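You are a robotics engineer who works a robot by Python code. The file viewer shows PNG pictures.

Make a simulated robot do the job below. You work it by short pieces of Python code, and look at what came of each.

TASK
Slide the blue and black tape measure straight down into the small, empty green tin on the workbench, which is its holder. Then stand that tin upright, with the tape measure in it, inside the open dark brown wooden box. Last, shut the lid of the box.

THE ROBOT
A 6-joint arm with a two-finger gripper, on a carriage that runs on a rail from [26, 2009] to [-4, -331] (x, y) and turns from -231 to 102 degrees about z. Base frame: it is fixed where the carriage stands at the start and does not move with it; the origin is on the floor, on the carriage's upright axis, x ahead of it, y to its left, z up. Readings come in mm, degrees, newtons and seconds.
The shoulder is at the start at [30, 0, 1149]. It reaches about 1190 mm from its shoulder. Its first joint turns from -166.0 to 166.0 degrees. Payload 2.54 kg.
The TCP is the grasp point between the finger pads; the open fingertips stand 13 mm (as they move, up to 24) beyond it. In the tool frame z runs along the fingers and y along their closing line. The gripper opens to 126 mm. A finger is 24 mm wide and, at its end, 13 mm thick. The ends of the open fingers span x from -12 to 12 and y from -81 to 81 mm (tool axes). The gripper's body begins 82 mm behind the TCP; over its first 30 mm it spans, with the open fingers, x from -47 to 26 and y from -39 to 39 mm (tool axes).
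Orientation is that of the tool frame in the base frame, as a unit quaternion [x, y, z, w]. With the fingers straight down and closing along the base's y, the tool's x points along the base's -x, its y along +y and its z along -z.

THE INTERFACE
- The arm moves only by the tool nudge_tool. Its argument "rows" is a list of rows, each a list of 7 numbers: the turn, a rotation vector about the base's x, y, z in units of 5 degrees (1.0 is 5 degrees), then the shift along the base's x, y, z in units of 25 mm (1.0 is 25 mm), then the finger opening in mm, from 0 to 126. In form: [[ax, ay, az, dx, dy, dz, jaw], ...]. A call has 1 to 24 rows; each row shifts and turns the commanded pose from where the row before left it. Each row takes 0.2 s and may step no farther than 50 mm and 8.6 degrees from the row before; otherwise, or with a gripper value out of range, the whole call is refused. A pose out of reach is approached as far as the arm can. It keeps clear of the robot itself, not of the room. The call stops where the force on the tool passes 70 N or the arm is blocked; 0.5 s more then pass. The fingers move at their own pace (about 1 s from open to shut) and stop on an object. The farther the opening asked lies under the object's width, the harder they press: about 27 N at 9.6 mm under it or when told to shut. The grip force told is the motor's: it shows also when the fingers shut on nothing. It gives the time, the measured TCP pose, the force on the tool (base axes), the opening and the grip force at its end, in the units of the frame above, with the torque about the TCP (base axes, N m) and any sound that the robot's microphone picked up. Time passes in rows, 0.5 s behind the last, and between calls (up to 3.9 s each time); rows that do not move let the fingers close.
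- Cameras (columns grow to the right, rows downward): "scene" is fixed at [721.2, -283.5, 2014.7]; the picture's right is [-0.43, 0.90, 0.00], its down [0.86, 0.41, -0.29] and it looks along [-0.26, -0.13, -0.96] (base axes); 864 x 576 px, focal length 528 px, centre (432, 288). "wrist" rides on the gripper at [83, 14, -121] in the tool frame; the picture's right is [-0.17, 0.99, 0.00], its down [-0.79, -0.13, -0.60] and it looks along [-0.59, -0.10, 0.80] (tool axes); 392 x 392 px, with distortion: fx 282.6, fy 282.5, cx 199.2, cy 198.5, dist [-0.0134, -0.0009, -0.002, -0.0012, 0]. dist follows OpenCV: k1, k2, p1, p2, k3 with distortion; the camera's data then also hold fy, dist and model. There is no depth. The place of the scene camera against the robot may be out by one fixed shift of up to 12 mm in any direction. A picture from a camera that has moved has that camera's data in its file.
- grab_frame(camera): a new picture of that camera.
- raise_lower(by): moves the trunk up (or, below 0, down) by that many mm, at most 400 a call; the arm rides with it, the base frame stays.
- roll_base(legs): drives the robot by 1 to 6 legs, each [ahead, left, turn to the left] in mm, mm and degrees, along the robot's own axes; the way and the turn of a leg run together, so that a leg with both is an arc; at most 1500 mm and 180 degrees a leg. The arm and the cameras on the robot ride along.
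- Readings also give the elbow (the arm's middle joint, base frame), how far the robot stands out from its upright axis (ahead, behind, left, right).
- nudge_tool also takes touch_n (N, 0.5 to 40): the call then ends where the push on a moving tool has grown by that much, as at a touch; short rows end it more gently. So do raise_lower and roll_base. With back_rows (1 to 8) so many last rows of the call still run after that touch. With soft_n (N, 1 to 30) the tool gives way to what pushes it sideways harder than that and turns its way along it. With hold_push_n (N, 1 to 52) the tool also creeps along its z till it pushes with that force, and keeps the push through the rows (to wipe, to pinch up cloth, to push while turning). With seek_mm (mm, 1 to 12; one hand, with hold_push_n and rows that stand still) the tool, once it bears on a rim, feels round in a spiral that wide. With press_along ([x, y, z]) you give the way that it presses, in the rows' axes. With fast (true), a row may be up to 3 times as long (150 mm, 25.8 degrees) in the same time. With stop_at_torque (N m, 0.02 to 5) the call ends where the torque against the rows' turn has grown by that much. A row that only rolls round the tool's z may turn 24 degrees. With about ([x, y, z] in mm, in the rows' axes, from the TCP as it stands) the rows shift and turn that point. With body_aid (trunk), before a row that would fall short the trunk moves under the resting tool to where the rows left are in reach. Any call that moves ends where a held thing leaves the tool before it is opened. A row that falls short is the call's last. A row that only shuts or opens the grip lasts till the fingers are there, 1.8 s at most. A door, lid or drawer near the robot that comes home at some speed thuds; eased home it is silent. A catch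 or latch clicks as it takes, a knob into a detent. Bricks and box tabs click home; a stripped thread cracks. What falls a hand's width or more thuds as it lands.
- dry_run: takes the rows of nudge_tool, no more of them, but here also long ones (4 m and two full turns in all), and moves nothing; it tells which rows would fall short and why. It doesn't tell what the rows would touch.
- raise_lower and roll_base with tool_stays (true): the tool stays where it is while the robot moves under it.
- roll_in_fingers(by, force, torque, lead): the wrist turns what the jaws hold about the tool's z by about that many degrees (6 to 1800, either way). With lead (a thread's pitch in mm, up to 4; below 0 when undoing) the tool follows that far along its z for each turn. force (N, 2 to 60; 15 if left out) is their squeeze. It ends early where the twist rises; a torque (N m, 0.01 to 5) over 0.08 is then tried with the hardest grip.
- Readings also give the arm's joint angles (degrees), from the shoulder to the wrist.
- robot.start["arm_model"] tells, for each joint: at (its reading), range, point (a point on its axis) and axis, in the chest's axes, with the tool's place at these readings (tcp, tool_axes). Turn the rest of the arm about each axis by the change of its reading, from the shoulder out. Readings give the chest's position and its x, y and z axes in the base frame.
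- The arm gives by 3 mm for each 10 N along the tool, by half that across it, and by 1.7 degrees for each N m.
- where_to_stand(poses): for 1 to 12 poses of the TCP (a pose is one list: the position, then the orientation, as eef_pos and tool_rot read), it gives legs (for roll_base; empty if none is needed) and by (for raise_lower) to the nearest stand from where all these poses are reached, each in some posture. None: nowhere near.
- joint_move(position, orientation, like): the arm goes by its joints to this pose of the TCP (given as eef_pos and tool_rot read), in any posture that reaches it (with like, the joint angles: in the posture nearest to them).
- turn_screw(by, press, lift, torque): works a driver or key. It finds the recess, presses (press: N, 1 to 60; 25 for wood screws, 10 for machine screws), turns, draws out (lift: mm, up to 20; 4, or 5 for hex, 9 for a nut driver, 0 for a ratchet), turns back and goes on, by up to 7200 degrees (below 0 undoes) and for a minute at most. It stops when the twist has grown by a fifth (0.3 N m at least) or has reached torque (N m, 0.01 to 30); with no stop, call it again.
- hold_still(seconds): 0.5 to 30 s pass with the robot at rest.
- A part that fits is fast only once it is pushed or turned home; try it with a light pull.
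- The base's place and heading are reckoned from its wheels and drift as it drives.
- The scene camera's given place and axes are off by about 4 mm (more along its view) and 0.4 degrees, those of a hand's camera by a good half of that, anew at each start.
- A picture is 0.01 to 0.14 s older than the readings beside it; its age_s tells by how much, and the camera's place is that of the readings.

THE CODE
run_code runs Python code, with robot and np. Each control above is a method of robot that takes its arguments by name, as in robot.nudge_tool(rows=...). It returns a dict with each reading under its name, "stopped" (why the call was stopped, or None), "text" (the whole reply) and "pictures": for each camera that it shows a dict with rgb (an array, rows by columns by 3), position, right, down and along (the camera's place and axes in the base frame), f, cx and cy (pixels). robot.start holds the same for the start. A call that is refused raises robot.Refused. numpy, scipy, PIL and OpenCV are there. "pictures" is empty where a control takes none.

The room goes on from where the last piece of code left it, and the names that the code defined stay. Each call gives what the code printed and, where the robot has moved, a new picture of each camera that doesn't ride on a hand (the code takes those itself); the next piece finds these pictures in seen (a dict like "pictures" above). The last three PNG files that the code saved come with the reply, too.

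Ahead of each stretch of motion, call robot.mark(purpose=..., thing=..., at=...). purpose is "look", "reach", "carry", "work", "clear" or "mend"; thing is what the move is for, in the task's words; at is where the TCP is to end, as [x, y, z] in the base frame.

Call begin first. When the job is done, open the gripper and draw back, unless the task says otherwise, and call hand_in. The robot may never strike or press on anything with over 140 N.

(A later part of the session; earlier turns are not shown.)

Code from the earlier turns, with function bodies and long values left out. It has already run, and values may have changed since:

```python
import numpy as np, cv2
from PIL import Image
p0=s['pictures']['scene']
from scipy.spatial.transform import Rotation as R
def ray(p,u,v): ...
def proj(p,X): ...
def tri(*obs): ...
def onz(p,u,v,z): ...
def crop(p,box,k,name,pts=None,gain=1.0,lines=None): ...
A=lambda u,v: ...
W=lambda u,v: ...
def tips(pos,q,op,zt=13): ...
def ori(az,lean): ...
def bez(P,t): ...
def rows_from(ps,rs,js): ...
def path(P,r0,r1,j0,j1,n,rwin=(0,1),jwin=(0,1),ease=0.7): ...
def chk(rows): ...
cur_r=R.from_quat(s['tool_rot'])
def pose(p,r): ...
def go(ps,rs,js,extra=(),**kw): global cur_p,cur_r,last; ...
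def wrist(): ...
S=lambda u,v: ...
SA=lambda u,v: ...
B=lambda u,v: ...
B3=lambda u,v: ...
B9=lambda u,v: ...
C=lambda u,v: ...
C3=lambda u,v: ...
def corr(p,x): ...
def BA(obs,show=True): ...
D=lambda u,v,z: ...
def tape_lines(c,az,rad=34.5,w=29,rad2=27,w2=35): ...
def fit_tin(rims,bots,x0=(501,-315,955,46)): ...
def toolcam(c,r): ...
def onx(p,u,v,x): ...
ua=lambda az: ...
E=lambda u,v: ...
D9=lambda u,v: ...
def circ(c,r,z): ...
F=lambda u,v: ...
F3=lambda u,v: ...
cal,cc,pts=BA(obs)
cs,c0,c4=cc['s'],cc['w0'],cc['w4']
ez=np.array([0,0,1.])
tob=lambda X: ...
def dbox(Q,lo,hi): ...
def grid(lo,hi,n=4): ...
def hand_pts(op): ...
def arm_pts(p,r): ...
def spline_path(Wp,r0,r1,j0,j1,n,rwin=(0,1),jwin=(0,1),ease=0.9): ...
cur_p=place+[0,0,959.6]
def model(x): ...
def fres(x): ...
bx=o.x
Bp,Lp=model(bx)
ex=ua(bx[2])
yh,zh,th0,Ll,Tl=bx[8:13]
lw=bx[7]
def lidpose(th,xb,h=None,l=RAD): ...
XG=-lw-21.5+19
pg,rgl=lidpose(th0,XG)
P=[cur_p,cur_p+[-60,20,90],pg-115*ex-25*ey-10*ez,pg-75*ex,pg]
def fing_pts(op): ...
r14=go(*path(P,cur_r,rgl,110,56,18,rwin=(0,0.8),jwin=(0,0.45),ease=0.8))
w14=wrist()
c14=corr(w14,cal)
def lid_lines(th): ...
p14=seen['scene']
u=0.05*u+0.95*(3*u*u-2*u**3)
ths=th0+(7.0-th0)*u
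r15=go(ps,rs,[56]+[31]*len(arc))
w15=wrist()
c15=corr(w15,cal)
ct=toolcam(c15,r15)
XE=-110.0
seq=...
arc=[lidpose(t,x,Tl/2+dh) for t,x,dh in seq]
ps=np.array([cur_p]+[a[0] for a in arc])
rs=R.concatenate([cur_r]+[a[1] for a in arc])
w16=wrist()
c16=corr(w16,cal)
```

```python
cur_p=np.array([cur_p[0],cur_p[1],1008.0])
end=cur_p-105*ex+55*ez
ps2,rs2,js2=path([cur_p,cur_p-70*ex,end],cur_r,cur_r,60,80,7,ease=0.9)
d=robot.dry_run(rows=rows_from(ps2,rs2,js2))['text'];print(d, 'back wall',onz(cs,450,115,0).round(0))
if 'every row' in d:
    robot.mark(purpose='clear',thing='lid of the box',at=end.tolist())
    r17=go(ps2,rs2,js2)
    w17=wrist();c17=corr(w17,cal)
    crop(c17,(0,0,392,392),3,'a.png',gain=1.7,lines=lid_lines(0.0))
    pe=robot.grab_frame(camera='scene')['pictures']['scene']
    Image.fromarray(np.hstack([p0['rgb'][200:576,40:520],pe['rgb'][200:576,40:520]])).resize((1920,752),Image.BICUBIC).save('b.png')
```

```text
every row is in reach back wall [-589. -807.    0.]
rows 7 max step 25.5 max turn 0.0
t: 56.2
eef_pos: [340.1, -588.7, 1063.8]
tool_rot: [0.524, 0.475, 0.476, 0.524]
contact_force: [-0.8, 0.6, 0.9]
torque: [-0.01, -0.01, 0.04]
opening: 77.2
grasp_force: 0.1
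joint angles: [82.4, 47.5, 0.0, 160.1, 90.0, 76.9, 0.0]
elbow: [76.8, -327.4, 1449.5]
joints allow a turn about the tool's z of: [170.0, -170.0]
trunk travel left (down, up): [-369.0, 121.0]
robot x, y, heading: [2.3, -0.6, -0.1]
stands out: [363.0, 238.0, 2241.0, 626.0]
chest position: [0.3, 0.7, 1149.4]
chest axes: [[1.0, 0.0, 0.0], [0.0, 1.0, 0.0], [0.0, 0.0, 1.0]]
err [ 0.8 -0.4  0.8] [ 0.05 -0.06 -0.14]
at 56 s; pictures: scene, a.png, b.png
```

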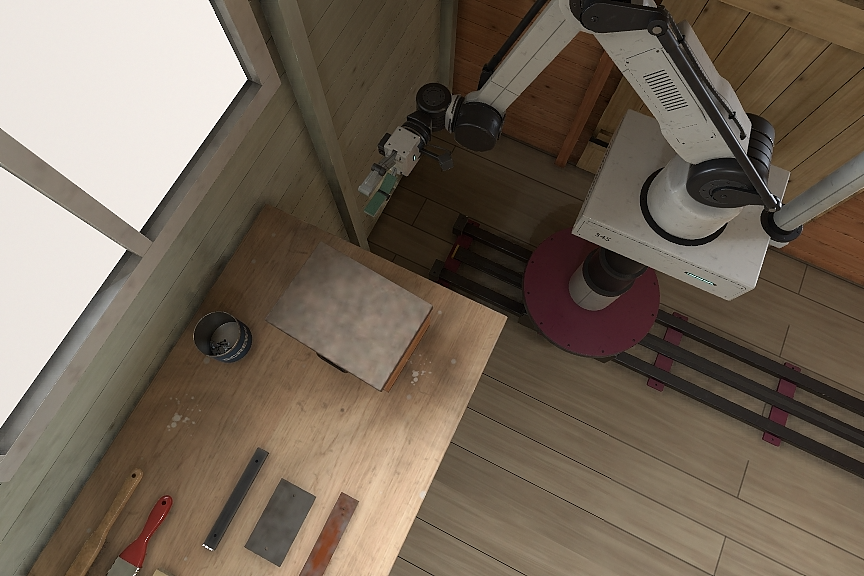

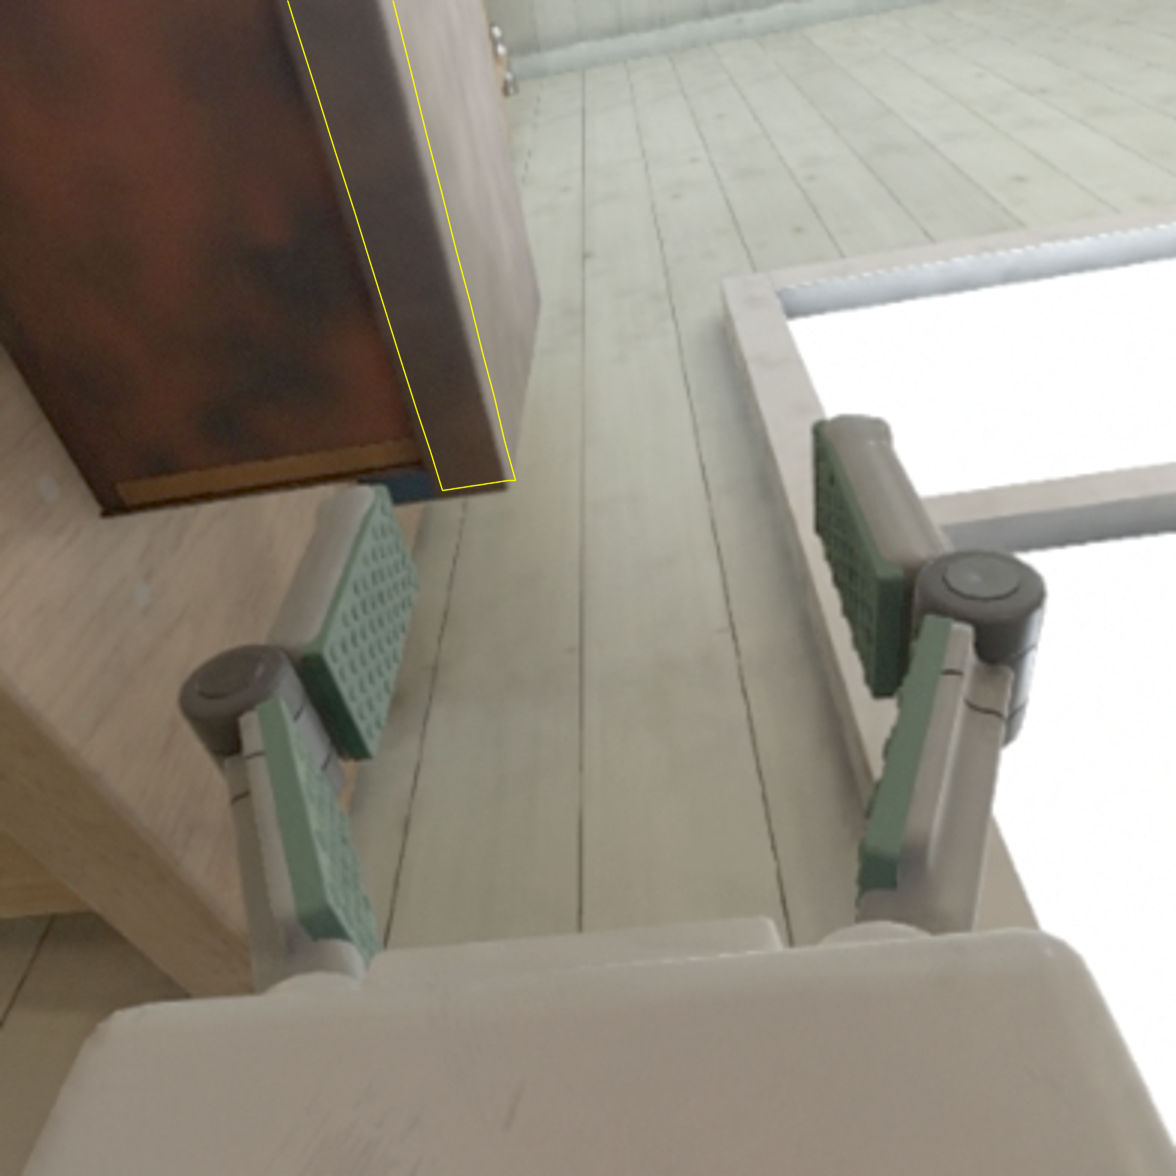

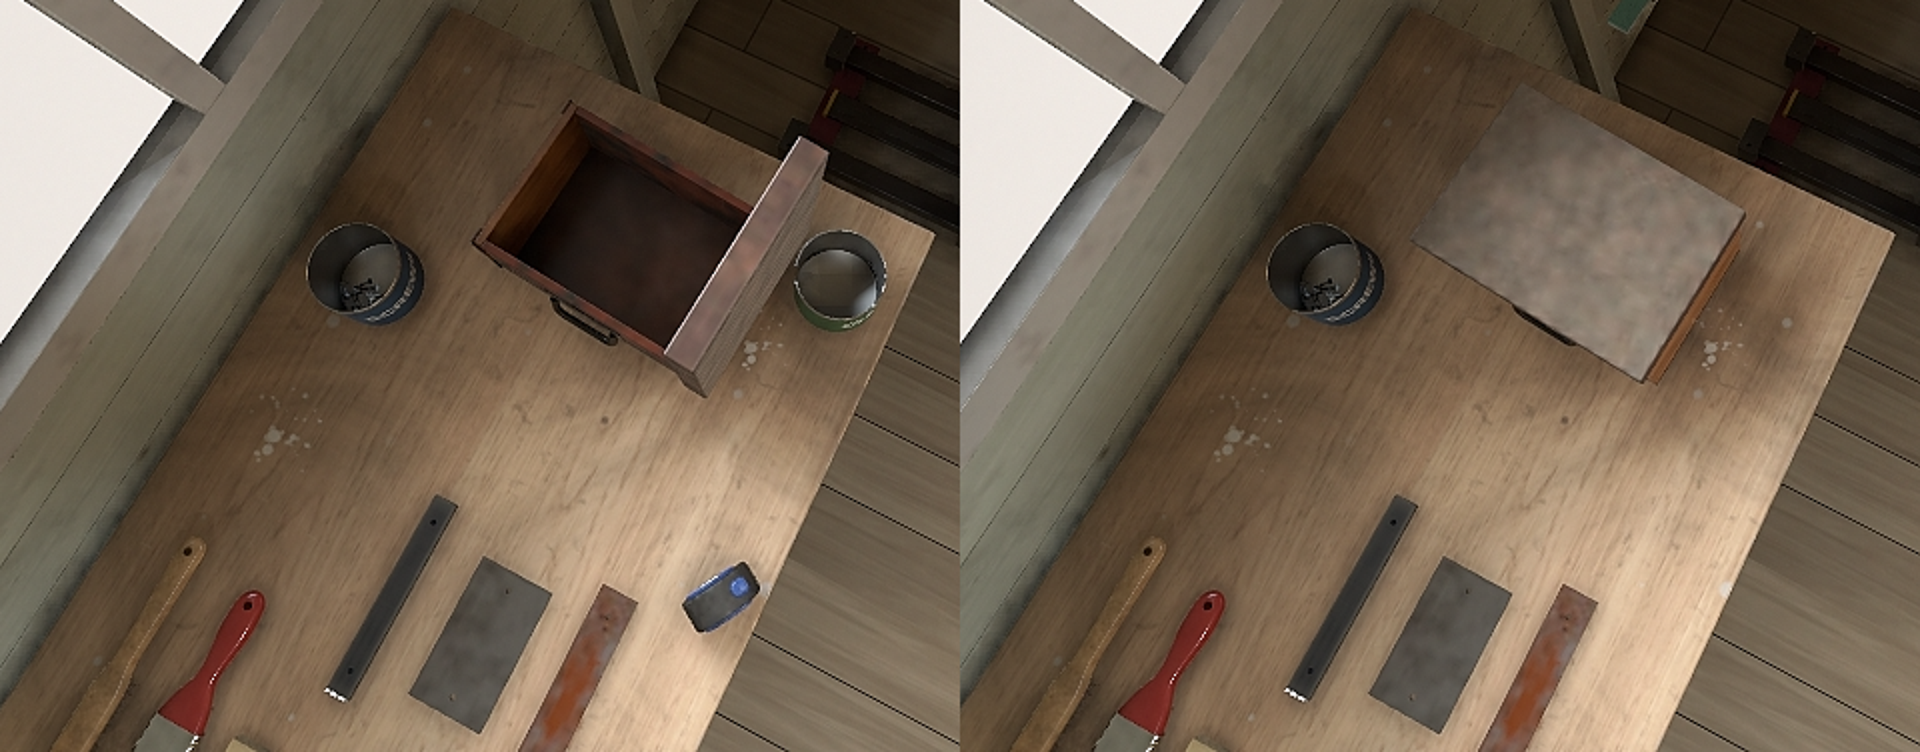

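Request:
hand_in()

```text
Handed in.
```

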